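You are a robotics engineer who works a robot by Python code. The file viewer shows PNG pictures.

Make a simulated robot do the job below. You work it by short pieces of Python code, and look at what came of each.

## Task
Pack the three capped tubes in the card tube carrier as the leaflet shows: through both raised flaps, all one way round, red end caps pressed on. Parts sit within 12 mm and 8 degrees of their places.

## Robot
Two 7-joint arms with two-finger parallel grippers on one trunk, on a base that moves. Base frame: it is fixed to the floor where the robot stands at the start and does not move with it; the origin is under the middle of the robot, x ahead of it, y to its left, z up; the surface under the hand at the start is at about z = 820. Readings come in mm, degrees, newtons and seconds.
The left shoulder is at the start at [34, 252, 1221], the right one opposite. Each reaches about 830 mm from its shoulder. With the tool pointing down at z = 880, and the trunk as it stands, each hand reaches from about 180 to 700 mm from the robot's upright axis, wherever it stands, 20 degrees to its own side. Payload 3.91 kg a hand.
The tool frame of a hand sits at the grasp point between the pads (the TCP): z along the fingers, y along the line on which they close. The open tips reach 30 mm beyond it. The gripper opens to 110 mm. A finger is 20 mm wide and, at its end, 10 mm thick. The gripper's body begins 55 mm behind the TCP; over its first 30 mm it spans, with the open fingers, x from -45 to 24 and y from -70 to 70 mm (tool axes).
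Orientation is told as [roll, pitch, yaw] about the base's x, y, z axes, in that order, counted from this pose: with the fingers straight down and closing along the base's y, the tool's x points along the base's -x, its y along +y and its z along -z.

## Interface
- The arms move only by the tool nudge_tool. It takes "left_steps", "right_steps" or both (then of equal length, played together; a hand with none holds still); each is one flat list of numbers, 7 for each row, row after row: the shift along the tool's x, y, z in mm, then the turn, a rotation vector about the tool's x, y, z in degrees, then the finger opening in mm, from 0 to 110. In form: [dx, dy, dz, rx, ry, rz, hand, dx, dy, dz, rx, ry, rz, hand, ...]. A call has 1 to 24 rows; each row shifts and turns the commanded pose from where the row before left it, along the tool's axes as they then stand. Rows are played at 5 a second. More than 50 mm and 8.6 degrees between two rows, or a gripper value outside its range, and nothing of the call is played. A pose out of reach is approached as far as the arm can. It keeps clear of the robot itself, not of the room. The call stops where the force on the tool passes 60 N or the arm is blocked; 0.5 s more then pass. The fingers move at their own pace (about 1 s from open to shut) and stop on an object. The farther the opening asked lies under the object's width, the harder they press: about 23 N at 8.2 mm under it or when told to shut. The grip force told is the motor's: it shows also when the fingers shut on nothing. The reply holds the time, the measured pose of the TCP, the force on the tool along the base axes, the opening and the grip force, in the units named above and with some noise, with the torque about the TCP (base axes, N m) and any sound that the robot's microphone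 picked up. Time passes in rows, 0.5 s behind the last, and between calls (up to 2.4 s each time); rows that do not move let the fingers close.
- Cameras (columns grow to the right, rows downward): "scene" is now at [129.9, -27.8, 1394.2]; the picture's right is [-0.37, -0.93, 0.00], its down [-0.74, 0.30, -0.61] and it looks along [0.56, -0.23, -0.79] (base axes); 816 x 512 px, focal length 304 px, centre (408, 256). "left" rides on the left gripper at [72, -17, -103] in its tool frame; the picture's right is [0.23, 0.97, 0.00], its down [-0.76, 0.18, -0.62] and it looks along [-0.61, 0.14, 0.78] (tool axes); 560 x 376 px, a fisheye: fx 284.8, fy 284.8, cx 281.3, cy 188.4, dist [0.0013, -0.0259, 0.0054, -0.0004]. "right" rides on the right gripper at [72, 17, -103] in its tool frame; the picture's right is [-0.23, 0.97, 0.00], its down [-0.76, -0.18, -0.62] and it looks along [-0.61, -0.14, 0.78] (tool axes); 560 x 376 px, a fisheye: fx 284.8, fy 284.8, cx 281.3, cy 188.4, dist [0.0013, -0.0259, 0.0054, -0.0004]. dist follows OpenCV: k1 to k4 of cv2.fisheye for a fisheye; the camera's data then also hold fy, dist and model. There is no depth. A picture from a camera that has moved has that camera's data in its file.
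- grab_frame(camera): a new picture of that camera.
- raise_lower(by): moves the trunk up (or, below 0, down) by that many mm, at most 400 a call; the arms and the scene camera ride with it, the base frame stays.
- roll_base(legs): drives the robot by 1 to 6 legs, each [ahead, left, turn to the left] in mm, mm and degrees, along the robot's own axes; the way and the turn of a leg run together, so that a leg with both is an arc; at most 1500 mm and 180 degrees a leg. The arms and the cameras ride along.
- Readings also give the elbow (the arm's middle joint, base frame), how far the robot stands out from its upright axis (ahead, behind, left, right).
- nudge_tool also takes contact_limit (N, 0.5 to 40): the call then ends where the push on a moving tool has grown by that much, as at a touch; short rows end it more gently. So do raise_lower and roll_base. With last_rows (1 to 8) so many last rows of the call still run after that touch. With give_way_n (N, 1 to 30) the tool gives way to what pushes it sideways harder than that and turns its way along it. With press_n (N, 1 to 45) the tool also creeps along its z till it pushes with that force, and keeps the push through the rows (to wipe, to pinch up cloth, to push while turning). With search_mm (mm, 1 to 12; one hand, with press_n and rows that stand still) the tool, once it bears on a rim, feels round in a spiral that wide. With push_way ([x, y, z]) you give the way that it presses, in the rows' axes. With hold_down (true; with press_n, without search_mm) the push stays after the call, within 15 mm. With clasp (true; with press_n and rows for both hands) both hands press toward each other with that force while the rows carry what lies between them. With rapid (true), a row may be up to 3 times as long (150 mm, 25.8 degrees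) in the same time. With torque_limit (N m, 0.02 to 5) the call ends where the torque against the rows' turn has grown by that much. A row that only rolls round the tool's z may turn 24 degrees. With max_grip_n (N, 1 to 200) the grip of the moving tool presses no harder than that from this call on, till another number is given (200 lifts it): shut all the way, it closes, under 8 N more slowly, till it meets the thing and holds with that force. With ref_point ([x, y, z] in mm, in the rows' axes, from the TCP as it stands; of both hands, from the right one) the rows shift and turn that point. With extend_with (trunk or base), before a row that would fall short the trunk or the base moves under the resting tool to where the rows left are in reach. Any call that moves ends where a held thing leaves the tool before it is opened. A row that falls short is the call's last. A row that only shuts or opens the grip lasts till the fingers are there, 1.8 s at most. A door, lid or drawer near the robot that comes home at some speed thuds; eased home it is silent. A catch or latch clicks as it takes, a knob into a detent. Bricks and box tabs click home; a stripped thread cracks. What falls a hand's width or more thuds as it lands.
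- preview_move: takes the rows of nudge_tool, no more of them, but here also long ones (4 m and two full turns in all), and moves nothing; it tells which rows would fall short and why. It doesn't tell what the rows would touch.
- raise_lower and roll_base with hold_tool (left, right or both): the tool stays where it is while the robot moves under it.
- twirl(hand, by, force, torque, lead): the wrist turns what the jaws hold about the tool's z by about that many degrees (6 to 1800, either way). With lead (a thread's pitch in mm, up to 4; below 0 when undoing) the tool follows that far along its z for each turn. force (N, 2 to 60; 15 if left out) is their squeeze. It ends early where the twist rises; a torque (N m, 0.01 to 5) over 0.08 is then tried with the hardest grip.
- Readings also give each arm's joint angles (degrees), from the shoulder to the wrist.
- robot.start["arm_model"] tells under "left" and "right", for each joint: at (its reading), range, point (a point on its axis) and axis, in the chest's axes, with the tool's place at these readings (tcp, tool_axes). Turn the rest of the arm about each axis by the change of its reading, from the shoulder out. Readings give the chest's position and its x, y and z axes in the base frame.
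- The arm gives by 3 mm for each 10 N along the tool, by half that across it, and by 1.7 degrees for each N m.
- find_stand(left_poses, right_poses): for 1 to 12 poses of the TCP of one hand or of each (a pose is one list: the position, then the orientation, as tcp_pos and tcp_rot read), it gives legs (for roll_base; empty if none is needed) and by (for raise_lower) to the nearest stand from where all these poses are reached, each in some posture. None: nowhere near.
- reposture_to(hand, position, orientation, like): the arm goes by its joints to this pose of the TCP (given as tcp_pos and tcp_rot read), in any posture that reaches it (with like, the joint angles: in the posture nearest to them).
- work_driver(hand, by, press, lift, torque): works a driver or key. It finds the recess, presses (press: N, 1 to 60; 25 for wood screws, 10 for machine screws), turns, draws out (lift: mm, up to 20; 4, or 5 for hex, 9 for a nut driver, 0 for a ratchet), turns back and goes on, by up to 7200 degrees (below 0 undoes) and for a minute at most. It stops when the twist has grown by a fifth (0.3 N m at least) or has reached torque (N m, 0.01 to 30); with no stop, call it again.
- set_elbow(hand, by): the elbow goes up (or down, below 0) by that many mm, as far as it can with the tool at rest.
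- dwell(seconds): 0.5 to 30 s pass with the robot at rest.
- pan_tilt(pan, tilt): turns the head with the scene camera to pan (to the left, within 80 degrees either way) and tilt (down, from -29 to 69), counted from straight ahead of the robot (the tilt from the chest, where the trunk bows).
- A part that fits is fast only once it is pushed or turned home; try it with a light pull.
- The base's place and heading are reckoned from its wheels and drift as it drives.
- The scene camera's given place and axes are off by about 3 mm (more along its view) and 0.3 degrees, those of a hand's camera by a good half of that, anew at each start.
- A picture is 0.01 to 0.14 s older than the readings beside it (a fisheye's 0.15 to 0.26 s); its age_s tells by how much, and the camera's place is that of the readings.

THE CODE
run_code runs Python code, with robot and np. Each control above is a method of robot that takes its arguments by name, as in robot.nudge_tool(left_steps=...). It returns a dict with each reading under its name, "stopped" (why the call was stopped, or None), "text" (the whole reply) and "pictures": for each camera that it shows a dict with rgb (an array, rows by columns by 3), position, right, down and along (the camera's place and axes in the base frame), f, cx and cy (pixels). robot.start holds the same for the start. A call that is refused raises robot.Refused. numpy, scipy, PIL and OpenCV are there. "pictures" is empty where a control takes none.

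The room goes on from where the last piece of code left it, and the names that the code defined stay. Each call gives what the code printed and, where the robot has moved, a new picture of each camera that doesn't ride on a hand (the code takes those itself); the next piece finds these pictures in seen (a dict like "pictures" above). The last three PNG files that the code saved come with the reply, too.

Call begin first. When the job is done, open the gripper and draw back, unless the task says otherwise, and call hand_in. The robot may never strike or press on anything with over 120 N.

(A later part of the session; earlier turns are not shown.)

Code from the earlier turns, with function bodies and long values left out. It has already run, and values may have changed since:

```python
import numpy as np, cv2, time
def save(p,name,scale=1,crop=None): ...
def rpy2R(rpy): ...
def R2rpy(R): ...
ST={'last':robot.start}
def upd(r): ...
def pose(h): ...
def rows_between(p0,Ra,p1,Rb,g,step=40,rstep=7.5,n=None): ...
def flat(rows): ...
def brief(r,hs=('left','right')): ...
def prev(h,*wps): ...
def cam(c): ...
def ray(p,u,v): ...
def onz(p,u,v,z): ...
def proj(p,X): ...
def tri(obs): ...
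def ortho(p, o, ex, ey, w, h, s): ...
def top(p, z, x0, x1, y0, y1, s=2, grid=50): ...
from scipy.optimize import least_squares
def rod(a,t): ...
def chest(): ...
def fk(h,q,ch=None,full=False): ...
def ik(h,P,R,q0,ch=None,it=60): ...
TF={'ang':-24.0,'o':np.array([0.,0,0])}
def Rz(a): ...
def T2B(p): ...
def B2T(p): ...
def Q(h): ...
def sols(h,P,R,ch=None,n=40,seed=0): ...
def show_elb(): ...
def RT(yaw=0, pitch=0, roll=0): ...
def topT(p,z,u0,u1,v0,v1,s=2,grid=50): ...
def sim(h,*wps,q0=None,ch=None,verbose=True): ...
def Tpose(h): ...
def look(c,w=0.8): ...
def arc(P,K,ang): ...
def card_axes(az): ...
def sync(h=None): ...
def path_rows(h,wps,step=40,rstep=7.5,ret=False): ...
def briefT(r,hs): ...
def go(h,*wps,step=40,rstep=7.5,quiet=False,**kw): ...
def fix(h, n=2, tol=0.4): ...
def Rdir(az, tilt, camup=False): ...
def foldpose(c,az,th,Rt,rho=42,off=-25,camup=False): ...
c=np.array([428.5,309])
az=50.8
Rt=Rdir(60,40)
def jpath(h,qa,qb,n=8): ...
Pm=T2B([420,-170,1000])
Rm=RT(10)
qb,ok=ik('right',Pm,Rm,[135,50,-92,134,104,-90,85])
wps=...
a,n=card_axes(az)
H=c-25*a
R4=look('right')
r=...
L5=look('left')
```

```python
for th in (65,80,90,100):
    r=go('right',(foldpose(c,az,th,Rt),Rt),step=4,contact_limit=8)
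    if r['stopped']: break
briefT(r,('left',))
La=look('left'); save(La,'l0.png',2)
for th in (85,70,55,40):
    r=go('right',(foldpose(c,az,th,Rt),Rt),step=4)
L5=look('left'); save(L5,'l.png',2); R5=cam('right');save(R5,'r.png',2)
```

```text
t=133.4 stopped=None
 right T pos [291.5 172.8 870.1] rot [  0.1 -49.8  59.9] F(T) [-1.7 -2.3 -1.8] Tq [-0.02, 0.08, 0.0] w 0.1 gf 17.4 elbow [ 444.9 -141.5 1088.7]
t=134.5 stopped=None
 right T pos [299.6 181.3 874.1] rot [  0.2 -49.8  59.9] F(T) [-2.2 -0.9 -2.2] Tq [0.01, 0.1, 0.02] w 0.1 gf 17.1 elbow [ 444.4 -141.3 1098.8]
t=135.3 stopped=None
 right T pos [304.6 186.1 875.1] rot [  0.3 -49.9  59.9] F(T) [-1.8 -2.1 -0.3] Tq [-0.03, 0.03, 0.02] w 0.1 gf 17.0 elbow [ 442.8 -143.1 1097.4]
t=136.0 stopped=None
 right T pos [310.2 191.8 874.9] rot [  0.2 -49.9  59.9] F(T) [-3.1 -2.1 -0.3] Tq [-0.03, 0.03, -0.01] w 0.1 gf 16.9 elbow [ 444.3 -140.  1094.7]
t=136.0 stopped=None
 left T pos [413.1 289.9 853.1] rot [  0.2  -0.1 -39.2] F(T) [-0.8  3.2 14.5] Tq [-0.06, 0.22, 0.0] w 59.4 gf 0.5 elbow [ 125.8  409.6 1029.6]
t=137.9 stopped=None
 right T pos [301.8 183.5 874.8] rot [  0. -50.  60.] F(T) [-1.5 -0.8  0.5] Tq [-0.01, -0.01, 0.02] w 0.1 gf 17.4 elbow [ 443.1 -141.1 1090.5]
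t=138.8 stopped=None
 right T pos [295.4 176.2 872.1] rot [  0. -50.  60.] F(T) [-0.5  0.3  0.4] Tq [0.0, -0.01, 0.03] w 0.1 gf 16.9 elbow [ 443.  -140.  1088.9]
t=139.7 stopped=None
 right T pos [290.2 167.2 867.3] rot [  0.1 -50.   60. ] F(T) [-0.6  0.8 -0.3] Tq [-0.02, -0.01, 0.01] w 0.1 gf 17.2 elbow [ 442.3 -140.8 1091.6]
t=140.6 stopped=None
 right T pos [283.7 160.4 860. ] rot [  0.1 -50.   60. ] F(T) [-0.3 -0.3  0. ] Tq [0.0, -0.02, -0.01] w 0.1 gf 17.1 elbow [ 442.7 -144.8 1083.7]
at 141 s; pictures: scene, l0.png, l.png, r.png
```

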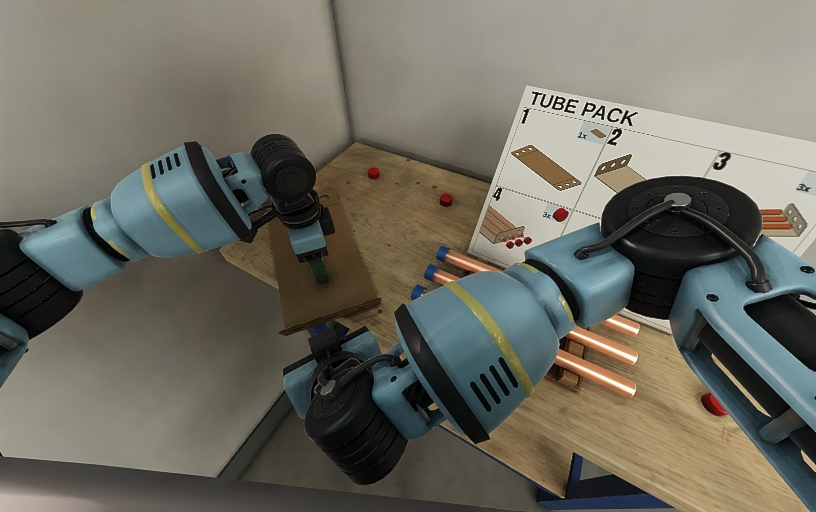

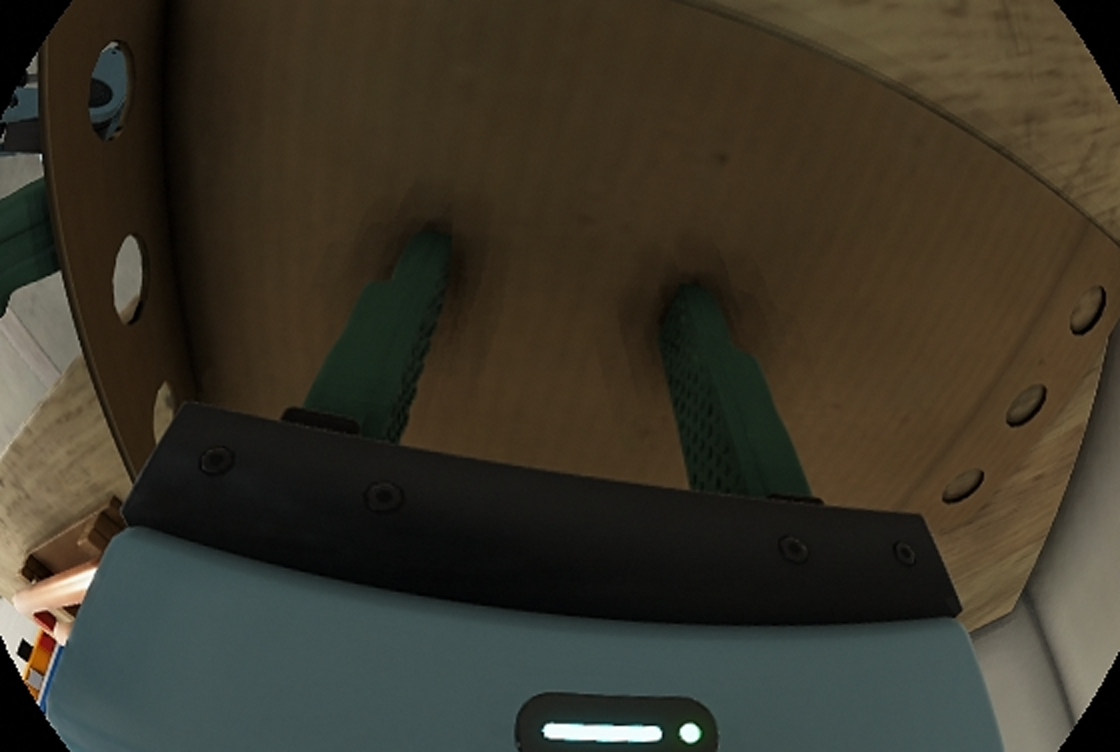

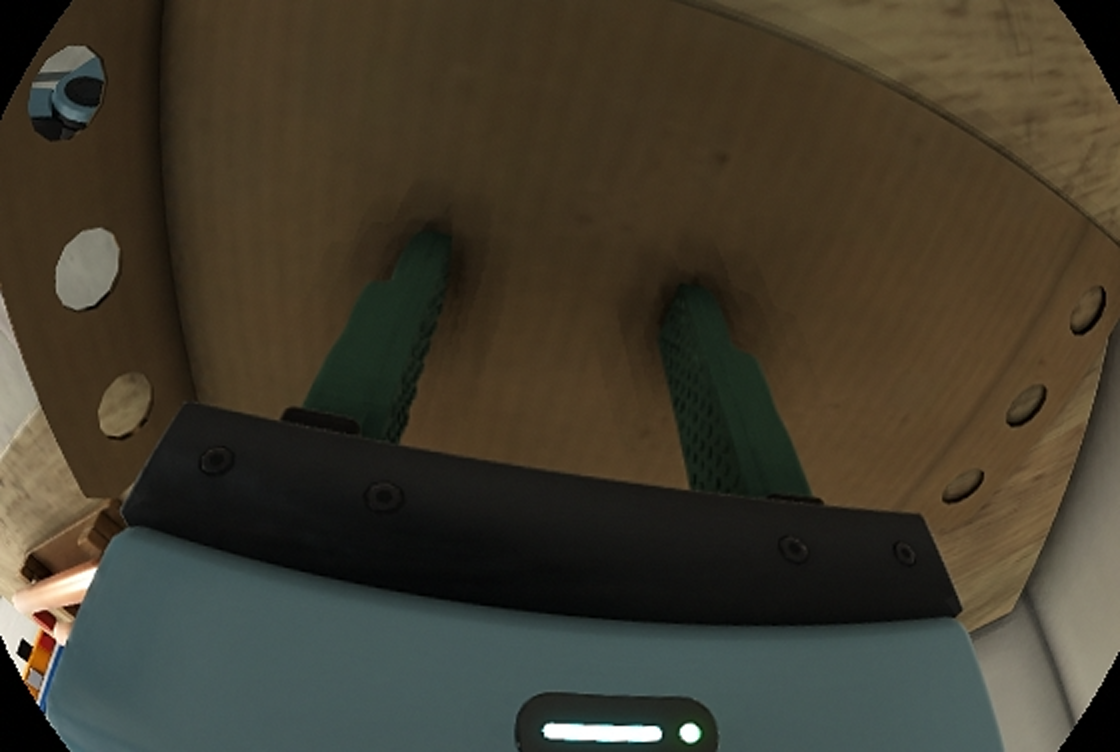

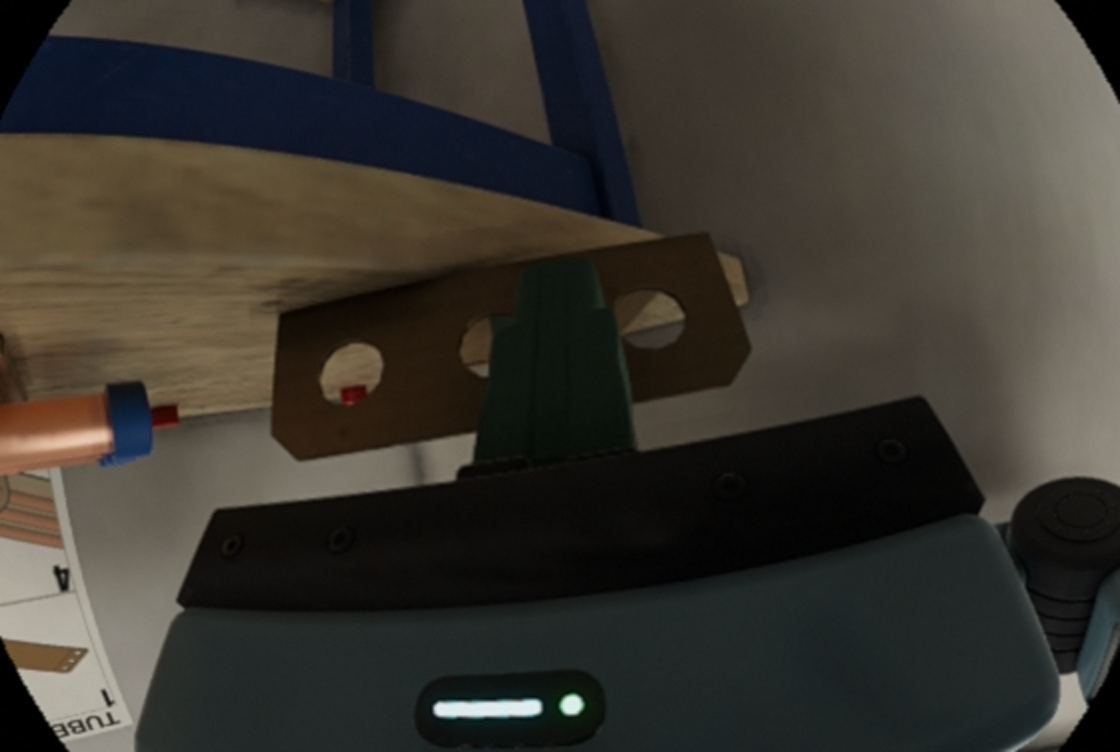

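```python
CP=dict(Lh=143.,F=57.,hc=32.,W=80.,zh=821.5,rh=12.)
def flap_pt(card,side,r,lat,th=None):
    # card=(cu,cv,az,th_near,th_far); side -1 near,+1 far ; table frame
    a,n=card_axes(card[2]); t=np.radians(card[3 if side<0 else 4] if th is None else th)
    r=np.atleast_1d(r).astype(float);lat=np.atleast_1d(lat).astype(float); r,lat=np.broadcast_arrays(r,lat)
    xy=np.array(card[:2])+np.outer(side*(CP['Lh']+r*np.cos(t)),a)+np.outer(lat,n)
    return np.c_[xy,CP['zh']+r*np.sin(t)]
def TB(X): return np.atleast_2d(X)@Rz(TF['ang']).T+TF['o']
def card_lines(card):
    L=[];F,W=CP['F'],CP['W'];ph=np.linspace(0,2*np.pi,37)
    def dens(P,k=12): return np.vstack([np.linspace(P[i],P[i+1],k) for i in range(len(P)-1)])
    for s in (-1,1):
        L.append(dens(flap_pt(card,s,[0,F-8,F,F,F-8,0,0],[-W,-W,-W+8,W-8,W,W,-W])))
        for l in (-50,0,50): L.append(flap_pt(card,s,CP['hc']+CP['rh']*np.cos(ph),l+CP['rh']*np.sin(ph)))
    for l in (-W,W): L.append(dens(np.vstack([flap_pt(card,-1,0,l),flap_pt(card,1,0,l)]),30))
    return L
def overlay(p,lines,scale=2,crop=None,col=(0,255,255),gain=1.0):
    im=cv2.resize(np.clip(p['rgb']*gain,0,255).astype(np.uint8),None,fx=scale,fy=scale,interpolation=cv2.INTER_CUBIC)
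    for X in lines:
        B=TB(X); ok=((B-p['position'])@p['along'])>5
        uv=(proj(p,B)+.5)*scale-.5
        for i in range(len(uv)-1):
            if ok[i] and ok[i+1] and np.abs(uv[i:i+2]).max()<1e4: cv2.line(im,tuple(np.round(uv[i]*16).astype(int)),tuple(np.round(uv[i+1]*16).astype(int)),col,1,cv2.LINE_AA,4)
    if crop is not None:
        x0,y0,x1,y1=[int(k*scale) for k in crop]; im=im[y0:y1,x0:x1]
    return im
def fitcard(obs,x0,free=(0,1,2,3,4),sc=2):
    # obs: (pic,side,r,lat,u,v) in pixels of a picture scaled by sc
    x0=np.array(x0,float);free=list(free)
    def res(z):
        x=x0.copy();x[free]=z
        return np.concatenate([proj(p,TB(flap_pt(x,s,r,l)))[0]-((np.array([u,v])+.5)/sc-.5) for p,s,r,l,u,v in obs])
    o=least_squares(res,x0[free]); x=x0.copy();x[free]=o.x; return x,np.round(o.fun,1)
far=[(1,32,-50,1088,310),(1,32,0,1026,405),(1,32,50,962,486)]
x,e=fitcard([(L5,*k) for k in far+[(-1,32,-50,67,93),(-1,32,0,88,268),(-1,32,50,125,405)]]+[(R5,-1,32,50,351,373),(R5,-1,32,-50,650,318)],[*c,az,70,0],free=(0,1,2,3)); print(x,e)
card=x
x2,e=fitcard([(La,*k) for k in far+[(-1,32,-50,110,90),(-1,32,0,129,278)]],card,free=(0,1,2,3)); print(x2,e)
save(overlay(L5,card_lines(card),gain=1.5),'l.png');save(overlay(R5,card_lines(card),gain=1.5),'r.png')
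```

```text
[429.9 309.3  50.9  65.2   0. ] [-1.2 -0.1 -0.6 -0.4 -0.1 -0.6  0.5 -0.   0.5  1.2  0.5  0.8 -0.4 -1.1  2.2 -1.1]
[430.2 310.6  50.7  96.8   0. ] [-0.7  0.3 -0.1 -0.1  0.4 -0.5 -0.  -0.8 -0.1  1. ]
at 141 s; pictures: l.png, r.png
```

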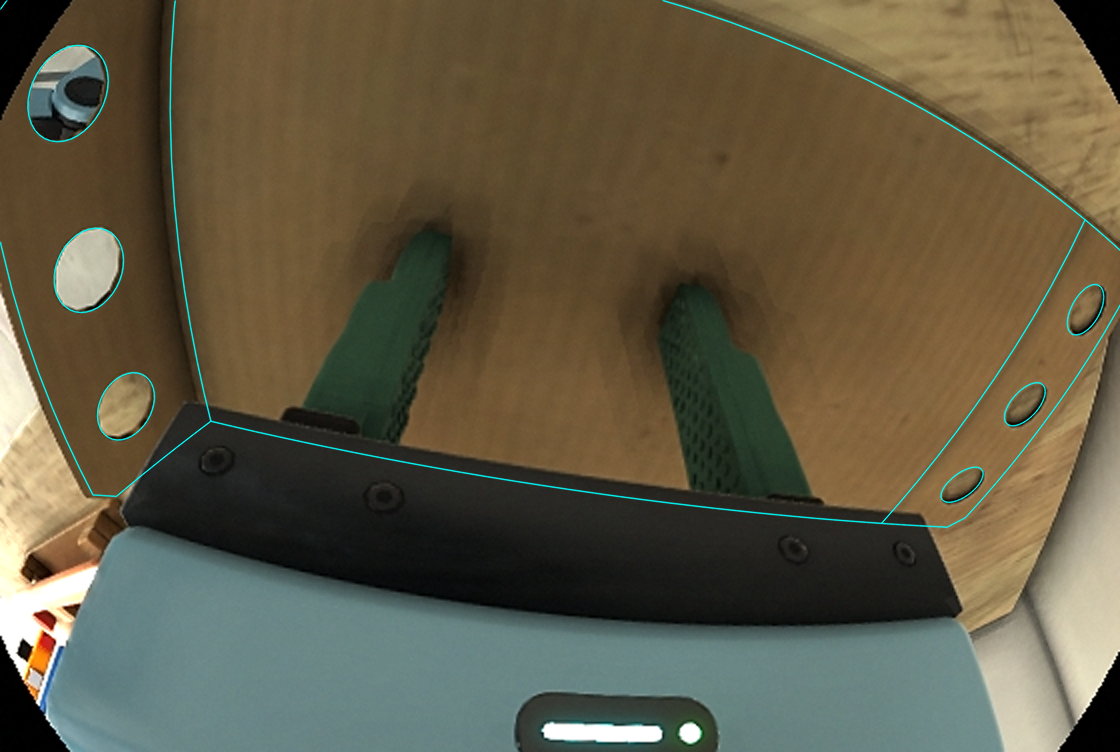

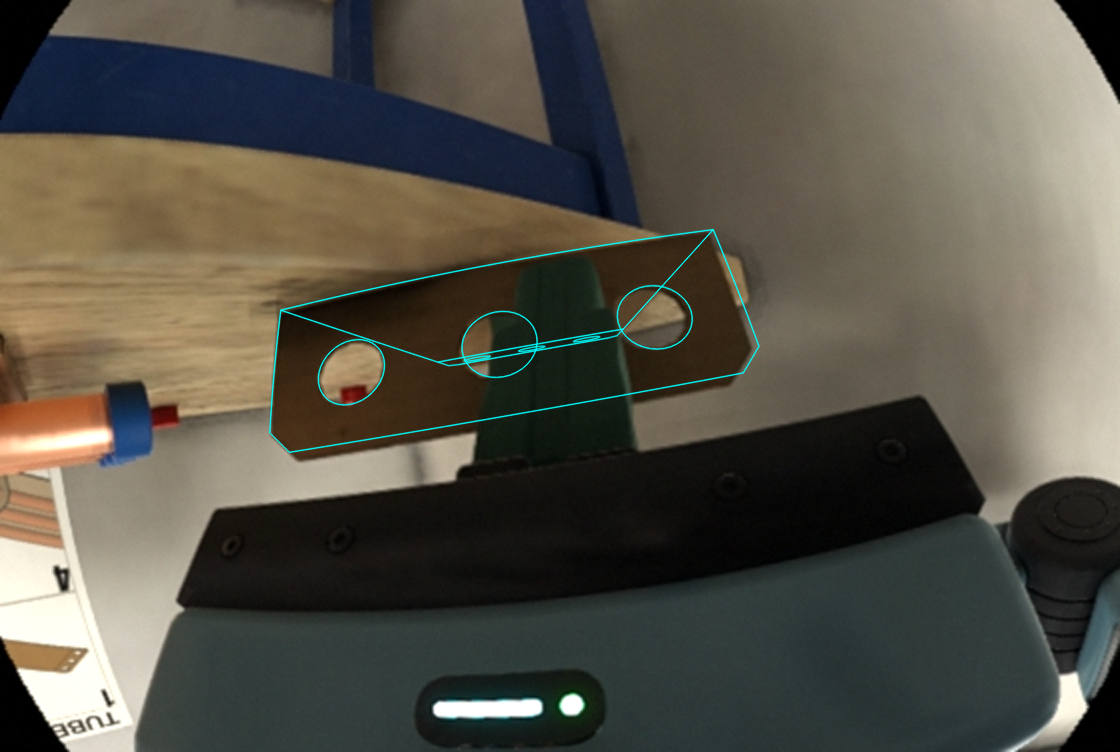

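```python
for th in (60,80,100,110,119,127):
    r=go('right',(foldpose(c,az,th,Rt),Rt),step=4,contact_limit=8,quiet=th<100)
    if r['stopped']: break
briefT(r,('left',))
La=look('left'); save(La,'l0.png',2)
for th in (110,95,80,65):
    r=go('right',(foldpose(c,az,th,Rt),Rt),step=4)
L6=look('left'); save(L6,'l.png',2); R6=cam('right');save(R6,'r.png',2)
```

```text
t=145.2 stopped=None
 right T pos [310.  192.8 874.7] rot [  0.1 -49.9  59.9] F(T) [-1.  -2.4 -2.2] Tq [-0.03, 0.05, -0.04] w 0.1 gf 17.4 elbow [ 442.3 -138.4 1095.9]
t=145.9 stopped=None
 right T pos [312.9 198.2 873.3] rot [  0.2 -49.9  59.9] F(T) [-2.6 -1.   0.2] Tq [0.04, 0.02, 0.01] w 0.1 gf 17.1 elbow [ 442.4 -141.9 1092.9]
t=146.7 stopped=None
 right T pos [317.2 202.1 870.6] rot [  0.1 -50.   59.9] F(T) [-2.5 -1.9  0.6] Tq [-0.01, 0.02, -0.02] w 0.1 gf 17.2 elbow [ 440.3 -140.3 1092.5]
t=147.4 stopped=None
 right T pos [318.9 206.6 867.9] rot [ -0.  -50.2  59.9] F(T) [-0.5 -0.8  2.1] Tq [0.02, -0.07, 0.0] w 0.1 gf 16.9 elbow [ 438.5 -139.1 1088.8]
t=147.4 stopped=None
 left T pos [413.2 289.6 853.1] rot [  0.2  -0.2 -39.1] F(T) [ 0.9  1.  14. ] Tq [-0.09, 0.23, 0.04] w 59.4 gf 0.5 elbow [ 129.4  407.8 1032.3]
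t=149.6 stopped=None
 right T pos [313.6 197.9 872.8] rot [  0.1 -50.   59.9] F(T) [ 0.1 -1.   0.8] Tq [0.0, 0.01, -0.01] w 0.1 gf 17.1 elbow [ 443.1 -137.1 1094.4]
t=150.4 stopped=None
 right T pos [305.6 190.7 875.5] rot [  0.2 -50.   59.9] F(T) [-0.3  0.1 -0.3] Tq [0.03, 0.01, 0.0] w 0.1 gf 17.0 elbow [ 442.9 -141.8 1094.4]
t=151.3 stopped=None
 right T pos [299.  182.1 876.3] rot [  0.2 -50.   59.9] F(T) [-1.3  0.3  0.8] Tq [0.0, -0.02, 0.0] w 0.1 gf 17.3 elbow [ 443.8 -143.8 1096.4]
t=152.2 stopped=None
 right T pos [292.7 174.4 871.3] rot [  0.1 -50.   60. ] F(T) [ 0.2 -0.2 -0.9] Tq [0.02, 0.02, 0.04] w 0.1 gf 17.6 elbow [ 442.2 -142.3 1089.9]
at 153 s; pictures: scene, l0.png, l.png, r.png
```

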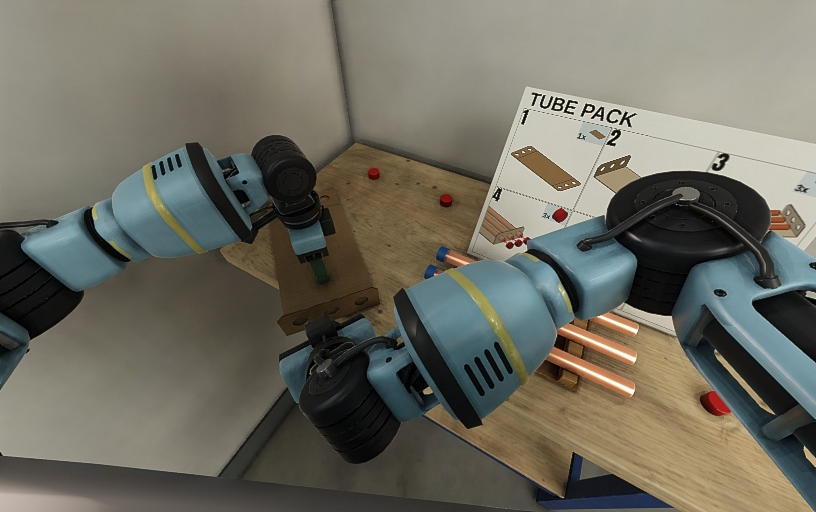

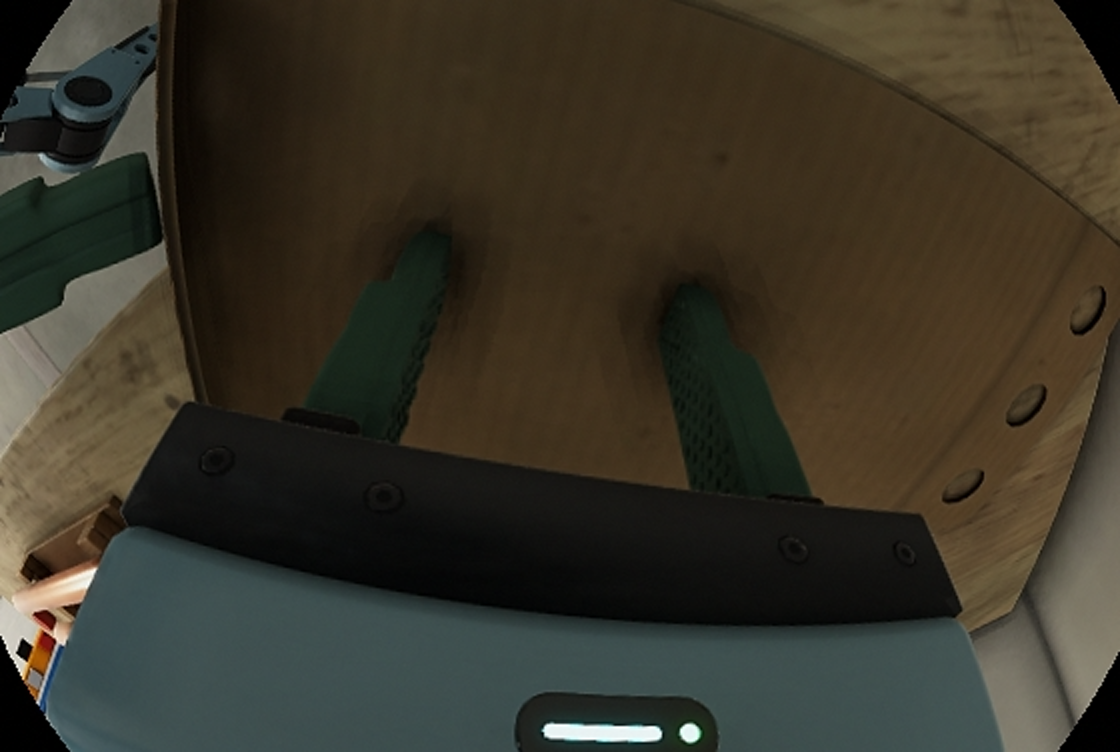

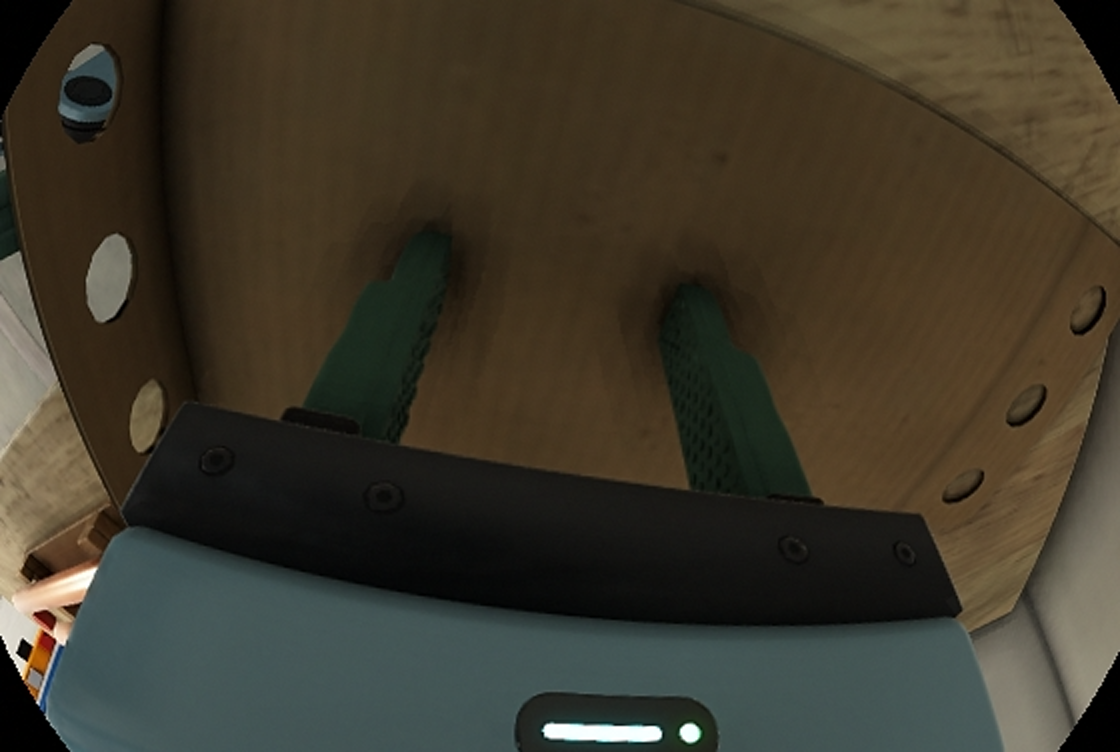

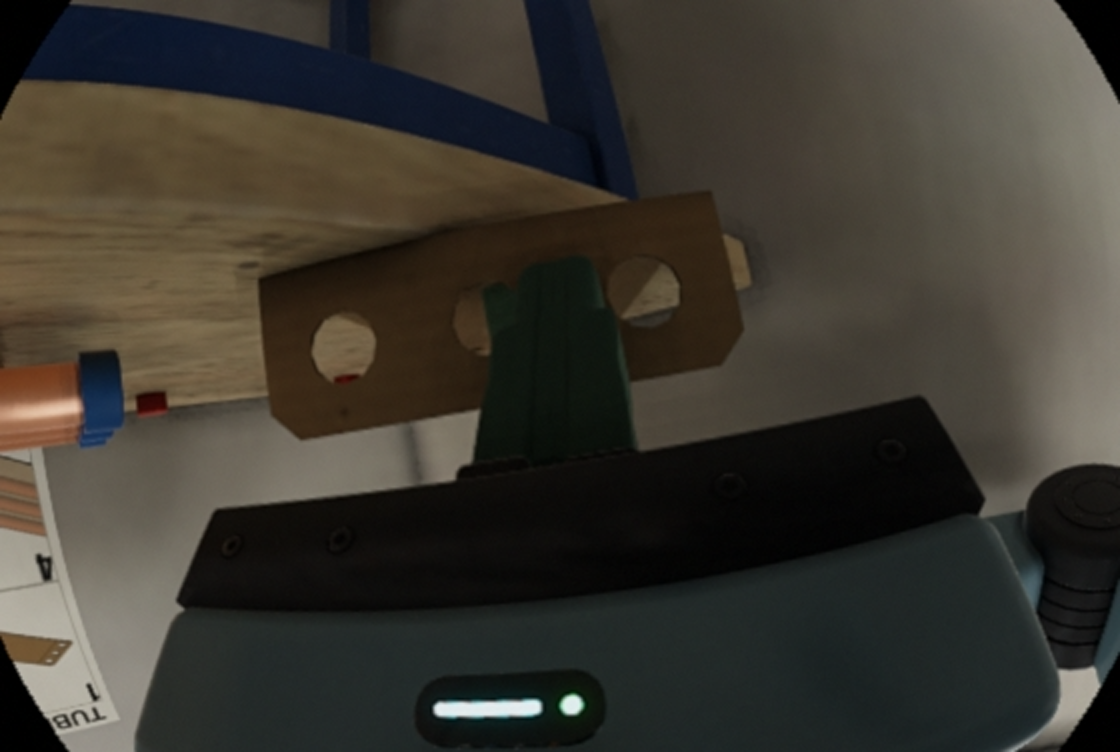

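```python
ob5=[(L5,*k) for k in far+[(-1,32,-50,67,93),(-1,32,0,88,268),(-1,32,50,125,405)]]+[(R5,-1,32,50,351,373),(R5,-1,32,-50,650,318),(R5,-1,0,80,279,313),(R5,-1,0,-80,709,232),(R5,-1,57,72,300,461),(R5,-1,57,-72,732,384),(L5,-1,57,72,86,496)]
ob6=[(L6,*k) for k in far+[(-1,32,-50,91,92),(-1,32,0,111,278),(-1,32,50,148,416)]]+[(R6,-1,32,50,343,347),(R6,-1,32,-50,644,292),(R6,-1,0,80,259,279),(R6,-1,0,-80,710,191),(R6,-1,57,72,301,439),(R6,-1,57,-72,724,364),(L6,-1,57,-72,4,113)]
def res(z):
    CP['Lh'],hc,F,CP['zh'],CP['W']=z[5:10]; out=[]
    for ob,th in ((ob5,z[3]),(ob6,z[4])):
        for p,s,r,l,u,v in ob:
            rr={32:hc,57:F,0:0}[r]; ll=l if abs(l)<=50 else np.sign(l)*(CP['W']-(80-abs(l)))
            X=TB(flap_pt([*z[:3],th,0],s,rr,ll))+(z[10:13] if p in (R5,R6) and False else 0) if False else TB(flap_pt([*z[:3],th,0],s,rr,ll))
            if p is R5 or p is R6: X=X+z[10:13]
            out.append(proj(p,X)[0]-((np.array([u,v])+.5)/2-.5))
    return np.r_[np.concatenate(out),z[10:13]/2,(z[8]-822)/1]
o=least_squares(res,[430,309,51,65,88,143,32,58,822,80,0,0,0]); print(o.x,np.round(o.fun,1))
```

```text
[431.9 307.4  51.6  69.1  90.4 150.2  26.5  55.1 821.9  72.5  -4.9   1.9   3.8] [ -0.7   0.9   0.2   0.6   1.1   0.2   0.8   7.    1.8   4.3   2.    1.3  -5.1  -1.5   2.9  -2.9   3.    0.   -3.7   0.9   0.4   1.1  -2.8   2.9  -0.7  -4.1
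  -1.3  -0.3  -0.4  -0.3   0.5  -0.6  -2.7   6.9  -1.2   1.6  -1.2  -0.8  -4.4  -1.5   5.9  -4.2   3.3  -0.3  -1.3   0.5   3.4   1.7  -2.    2.8  -0.9 -14.7
  -2.4   0.9   1.9  -0.1]
at 153 s; pictures: none, as the robot has not moved
```

```python
ob5=ob5[:-1];ob6=ob6[:-1]
def res(z):
    CP['Lh'],hc,F,CP['zh'],CP['W']=z[5:10]; out=[]
    for ob,th in ((ob5,z[3]),(ob6,z[4])):
        for p,s,r,l,u,v in ob:
            rr={32:hc,57:F,0:0}[r]; ll=l if abs(l)<=50 else np.sign(l)*(CP['W']-(z[13] if abs(l)==72 else 0))
            X=TB(flap_pt([*z[:3],th,0],s,rr,ll))
            if p is R5 or p is R6: X=X+z[10:13]
            out.append(proj(p,X)[0]-((np.array([u,v])+.5)/2-.5))
    return np.r_[np.concatenate(out),z[10:13]/2,(z[8]-822)/1]
o=least_squares(res,[430,309,51,65,88,143,32,58,822,80,0,0,0,8]); print(o.x,np.round(o.fun,1))
CP.update(hc=o.x[6],F=o.x[7]); card=np.array([*o.x[:3],o.x[4],0]); print(CP)
save(overlay(L6,card_lines(card),gain=1.5),'l.png');save(overlay(R6,card_lines(card),gain=1.5),'r.png')
```

```text
[429.6 308.9  50.9  71.7  93.3 146.3  29.9  56.9 822.5  78.6   2.8  -0.3   0.    8. ] [-0.2  0.8  0.3  0.5  0.7  0.2  0.5 -0.   0.4  1.4  0.5  1.  -1.  -0.1 -0.5  0.2 -0.2 -0.6 -1.  -0.3 -1.8 -0.3 -0.1  0.4 -0.8 -0.4 -0.4 -0.4  0.1 -0.6 -0.4
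 -0.5 -0.2 -1.1 -0.4 -0.6  0.5  0.3  1.7 -0.2  0.4 -0.   1.3  0.6  1.2 -0.3 -0.3  0.1  1.4 -0.1  0.   0.5]
{'Lh': np.float64(146.2792344504586), 'F': np.float64(56.87377468652512), 'hc': np.float64(29.864986947827692), 'W': np.float64(78.63228430329976), 'zh': np.float64(822.4624707899003), 'rh': 12.0}
at 153 s; pictures: l.png, r.png
```

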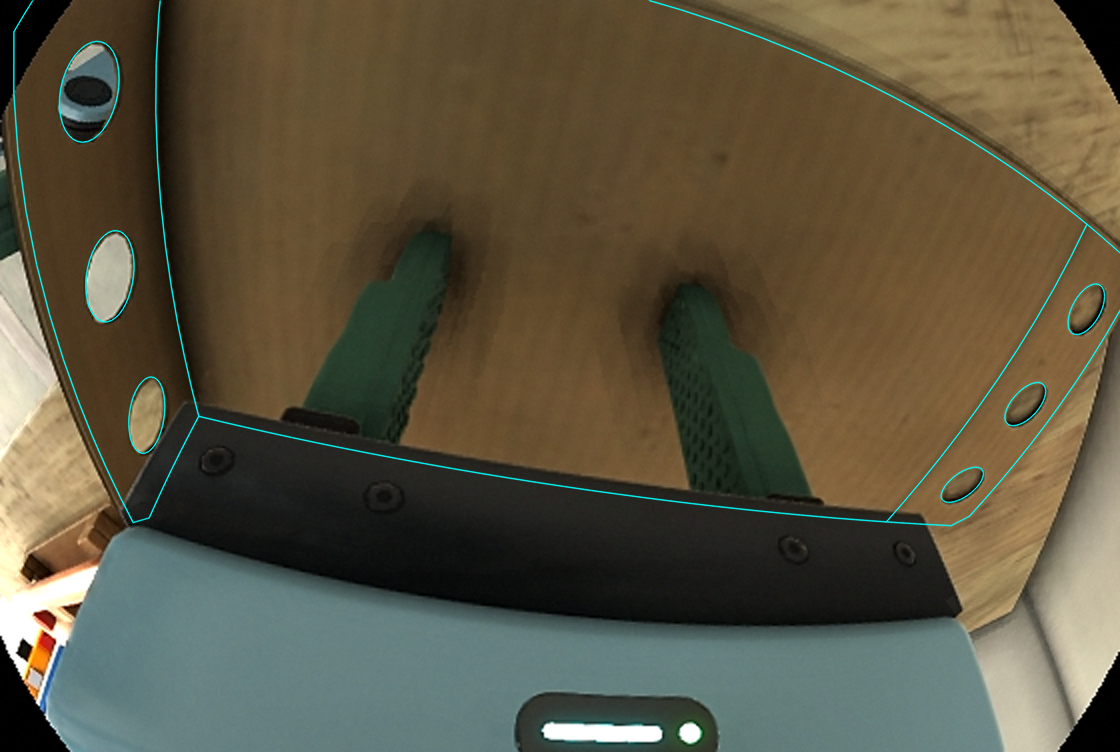

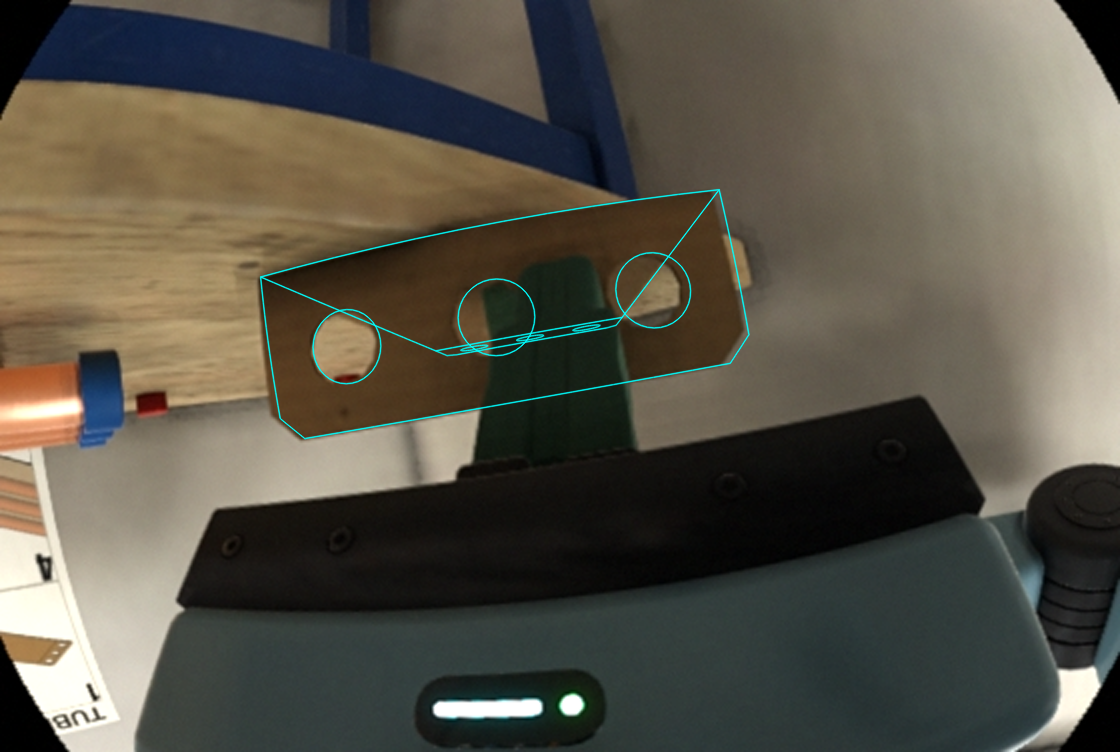

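```python
CP.update(Lh=145.5,hc=30.,F=58.,W=80.,zh=822.)
go('right',(T2B([275,120,890]),Rt),(T2B([380,-70,990]),Rdir(40,70)),step=20,rstep=5)
sync('left'); p,_=Tpose('left')
go('left',(T2B([p[0],p[1],930]),RT(az-90),30),step=15)
card,e=fitcard([(L6,*k) for k in far+[(-1,30,-50,91,92),(-1,30,0,111,278),(-1,30,50,148,416)]][3:]+[(L6,1,30,l,u,v) for _,_,l,u,v in far],card,free=(0,1,2,3)); print(card,e)
def handle(cu,cv,azz,z): 
    a,n=card_axes(azz); return T2B([*(np.array([cu,cv])-145.5*a),z]),RT(azz-90)
keys=[(card[0],card[1],card[2]),(432,295,75),(425,288,105),(415,288,135),(410,288,165),(412,288,195),(425,296,215),(430,305,231)]
wps=[handle(*keys[0],930)]+[handle(*k,892) for k in keys]
sim('left',*wps); prev('left',*wps)
```

```text
t=156.7 stopped=None
 right T pos [380.5 -70.9 988.8] rot [  0.3 -20.1  40.2] F(T) [ 0.2 -0.8  0.4] Tq [0.02, -0.04, 0.0] w 0.1 gf 17.2 elbow [ 488.1 -379.6 1188.5]
t=158.4 stopped=None
 left T pos [413.2 290.5 922.9] rot [ -0.2   0.5 -39.2] F(T) [ 1.   0.1 -0.6] Tq [0.02, -0.02, 0.0] w 29.7 gf 0.1 elbow [ 132.4  414.2 1061.9]
[431.4 310.2  50.9  87.6   0. ] [-0.   0.4  0.3 -0.4 -0.  -0.3 -0.7  0.3 -0.1 -0.1  0.5 -0.5]
ok [ 100.6   38.6  -70.4  117.3   81.8 -103.6   12.3] elbow [ 129.4  412.9 1051.8] wrist [ 339.5  197.3 1120. ] elbow vmax 415
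ok [  97.    39.   -73.   116.8   77.1 -100.2   11. ] elbow [ 122.7  411.7 1034.2] wrist [ 339.6  197.3 1082. ] elbow vmax 412
ok [  97.9   26.8  -72.8  105.2   74.6 -101.8   35.1] elbow [ 178.1  367.7 1026.8] wrist [ 394.3  154.5 1082. ] elbow vmax 398
ok [  99.2   17.1  -71.2   87.4   71.2 -101.7   56.3] elbow [ 216.4  326.1 1029.3] wrist [ 462.6  147.5 1082. ] elbow vmax 355
ok [ 101.2   12.   -68.6   69.    68.  -100.    72.9] elbow [ 235.7  302.9 1039.7] wrist [ 517.8  185.1 1082. ] elbow vmax 320
ok [103.7   9.5 -65.7  51.2  65.2 -97.4  88. ] elbow [ 245.9  292.4 1054.6] wrist [ 550.5  250.3 1082. ] elbow vmax 302
ok [105.6  10.4 -63.   38.5  63.1 -95.3 104.9] elbow [ 245.4  298.4 1067.3] wrist [ 552.5  325.6 1082. ] elbow vmax 299
ok [107.5  10.9 -61.4  28.8  61.8 -93.2 115.4] elbow [ 245.2  302.1 1078.7] wrist [ 544.1  379.4 1082. ] elbow vmax 302
ok [106.1  16.6 -59.9  33.1  61.5 -94.4 129.3] elbow [ 225.9  329.8 1072.7] wrist [ 521.6  418.1 1082. ] elbow vmax 330
every row is in reach
at 158 s; pictures: scene
```

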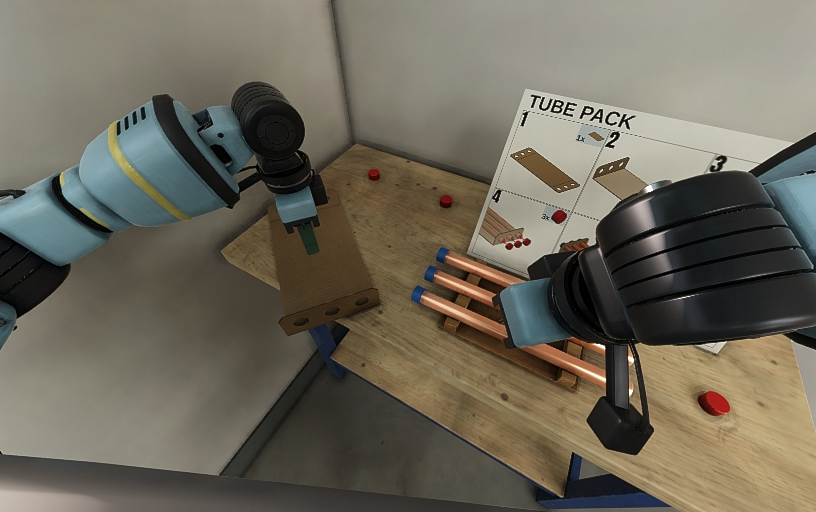

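```python
upd(robot.dwell(seconds=.6)); sync()
go('left',(T2B([413,290,935]),None),wps[0],step=15); fix('left')
L7=cam('left'); save(overlay(L7,card_lines(card),gain=1.4),'l.png')
```

```text
t=161.2 stopped=None
 left T pos [338.1 199.3 928.9] rot [  0.    0.  -39.2] F(T) [-1.  -0.1  0.3] Tq [0.01, -0.02, 0.01] w 29.7 gf 0.1 elbow [ 128.7  416.8 1058.2]
at 164 s; pictures: scene, l.png
```

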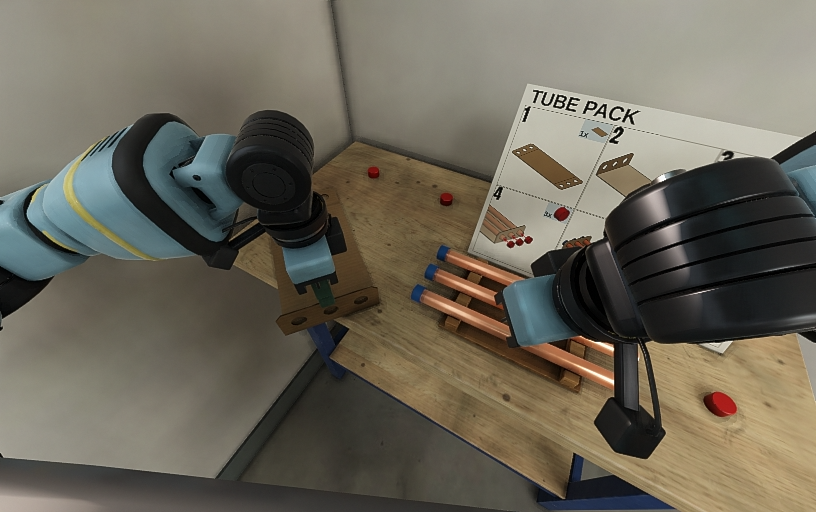

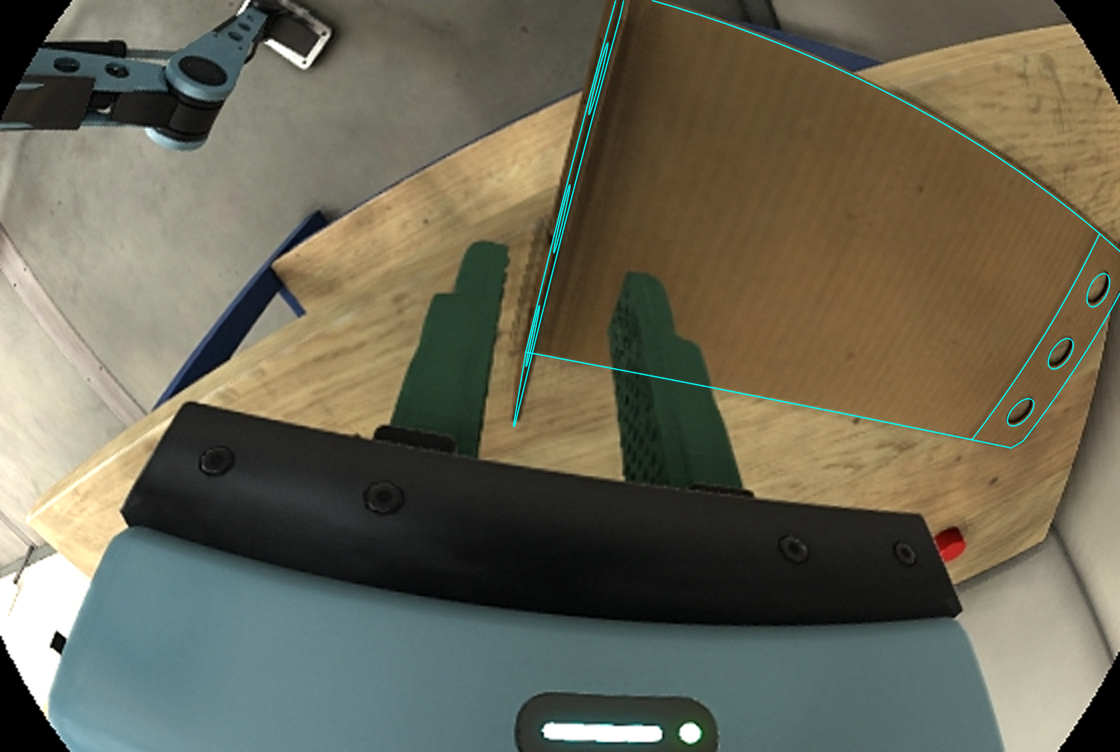

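```python
a,n=card_axes(card[2])
P,Rr=handle(*keys[0],888); P=P+T2B([*(-2*a),0])
go('left',(P,Rr),step=6,contact_limit=4)
go('left',(None,None,0)); upd(robot.dwell(seconds=.5)); briefT(ST['last'],('left',))
from scipy.interpolate import PchipInterpolator
K_=np.array(keys); f=PchipInterpolator(K_[:,2],K_[:,:2])
def swing(a0,a1,z,d=4):
    return [handle(*f(t),t,z) for t in np.linspace(a0,a1,int(abs(a1-a0)/d)+2)[1:]]
go('left',handle(*keys[0],890.5),step=2)
go('left',*swing(K_[0,2],120,890.5),step=15,rstep=5)
L7=look('left'); save(overlay(L7,card_lines([*f(120),120,90,0]),gain=1.4),'l.png')
```

```text
t=166.0 stopped=None
 left T pos [338.5 194.4 888.8] rot [ -0.1  -0.2 -39.2] F(T) [0.4 0.1 0. ] Tq [-0.05, -0.01, 0.03] w 29.7 gf 0.1 elbow [ 125.4  417.2 1037.5]
t=166.8 stopped=None
 left T pos [338.5 194.4 888.8] rot [ -0.1  -0.2 -39.2] F(T) [1.4 0.2 0.9] Tq [-0.01, -0.02, 0.01] w 2.5 gf 23.0 elbow [ 125.2  415.1 1039.6]
t=167.3 stopped=None
 left T pos [338.5 194.4 888.8] rot [ -0.1  -0.2 -39.2] F(T) [-0.1  0.2 -0.8] Tq [0.01, -0.02, 0.0] w 2.5 gf 23.1 elbow [ 125.2  415.1 1039.6]
t=168.0 stopped=None
 left T pos [338.2 197.1 890.8] rot [ -0.1  -0.2 -39.2] F(T) [-0.1  0.2  0.2] Tq [-0.04, 0.06, -0.02] w 2.4 gf 23.2 elbow [ 126.8  416.5 1041.1]
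t=172.0 stopped=None
 left T pos [493.7 161.7 890.3] rot [ 0.   0.2 30. ] F(T) [0.1 0.2 0.9] Tq [-0.01, 0.02, 0.0] w 2.4 gf 23.0 elbow [ 230.3  320.3 1043.6]
at 173 s; pictures: scene, l.png
```

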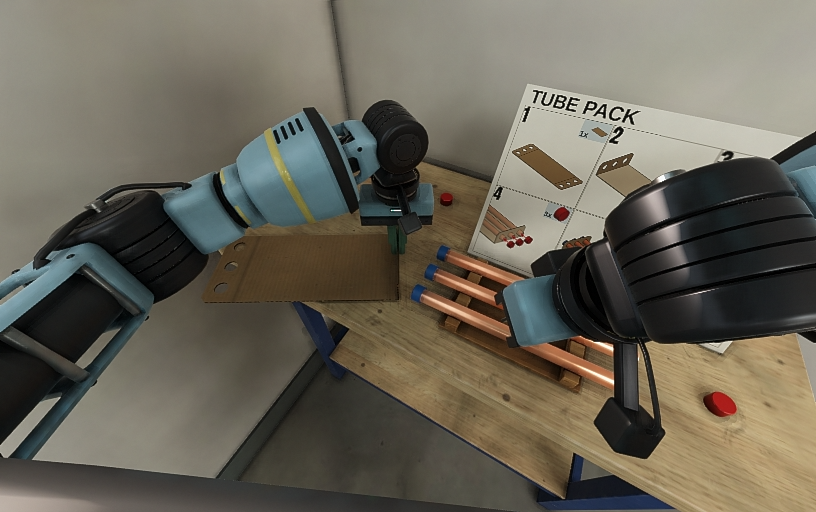

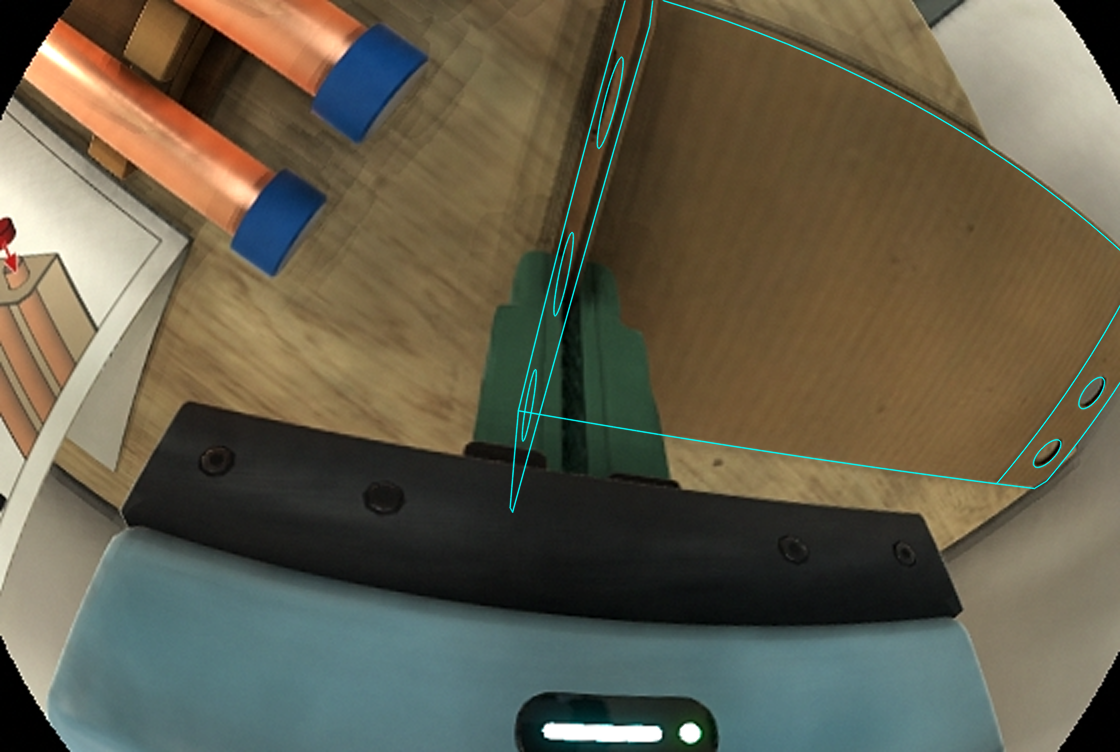

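```python
r=go('left',*swing(120,231,890.5),step=15,rstep=5); fix('left'); show_elb()
L7=cam('left'); save(overlay(L7,card_lines([*f(231),231,90,0]),gain=1.4),'l.png')
```

```text
t=179.4 stopped=None
 left T pos [522.7 418.8 889.8] rot [  0.   0. 141.] F(T) [-0.2 -0.1 -0.2] Tq [0.04, 0.01, -0.04] w 2.4 gf 22.5 elbow [ 223.7  332.9 1069.9]
elbows(T) L [ 225.   333.9 1068.4] R [ 489.3 -374.5 1183.7] qL [108.1, 17.6, -63.2, 34.2, 64.8, -94.5, 130.2] qR [133.1, 37.4, -92.2, 140.3, 82.5, -84.5, 87.7] base [-48.3, -112.4, -0.2] chest [0.9, -113.5, 1125.2]
at 182 s; pictures: scene, l.png
```

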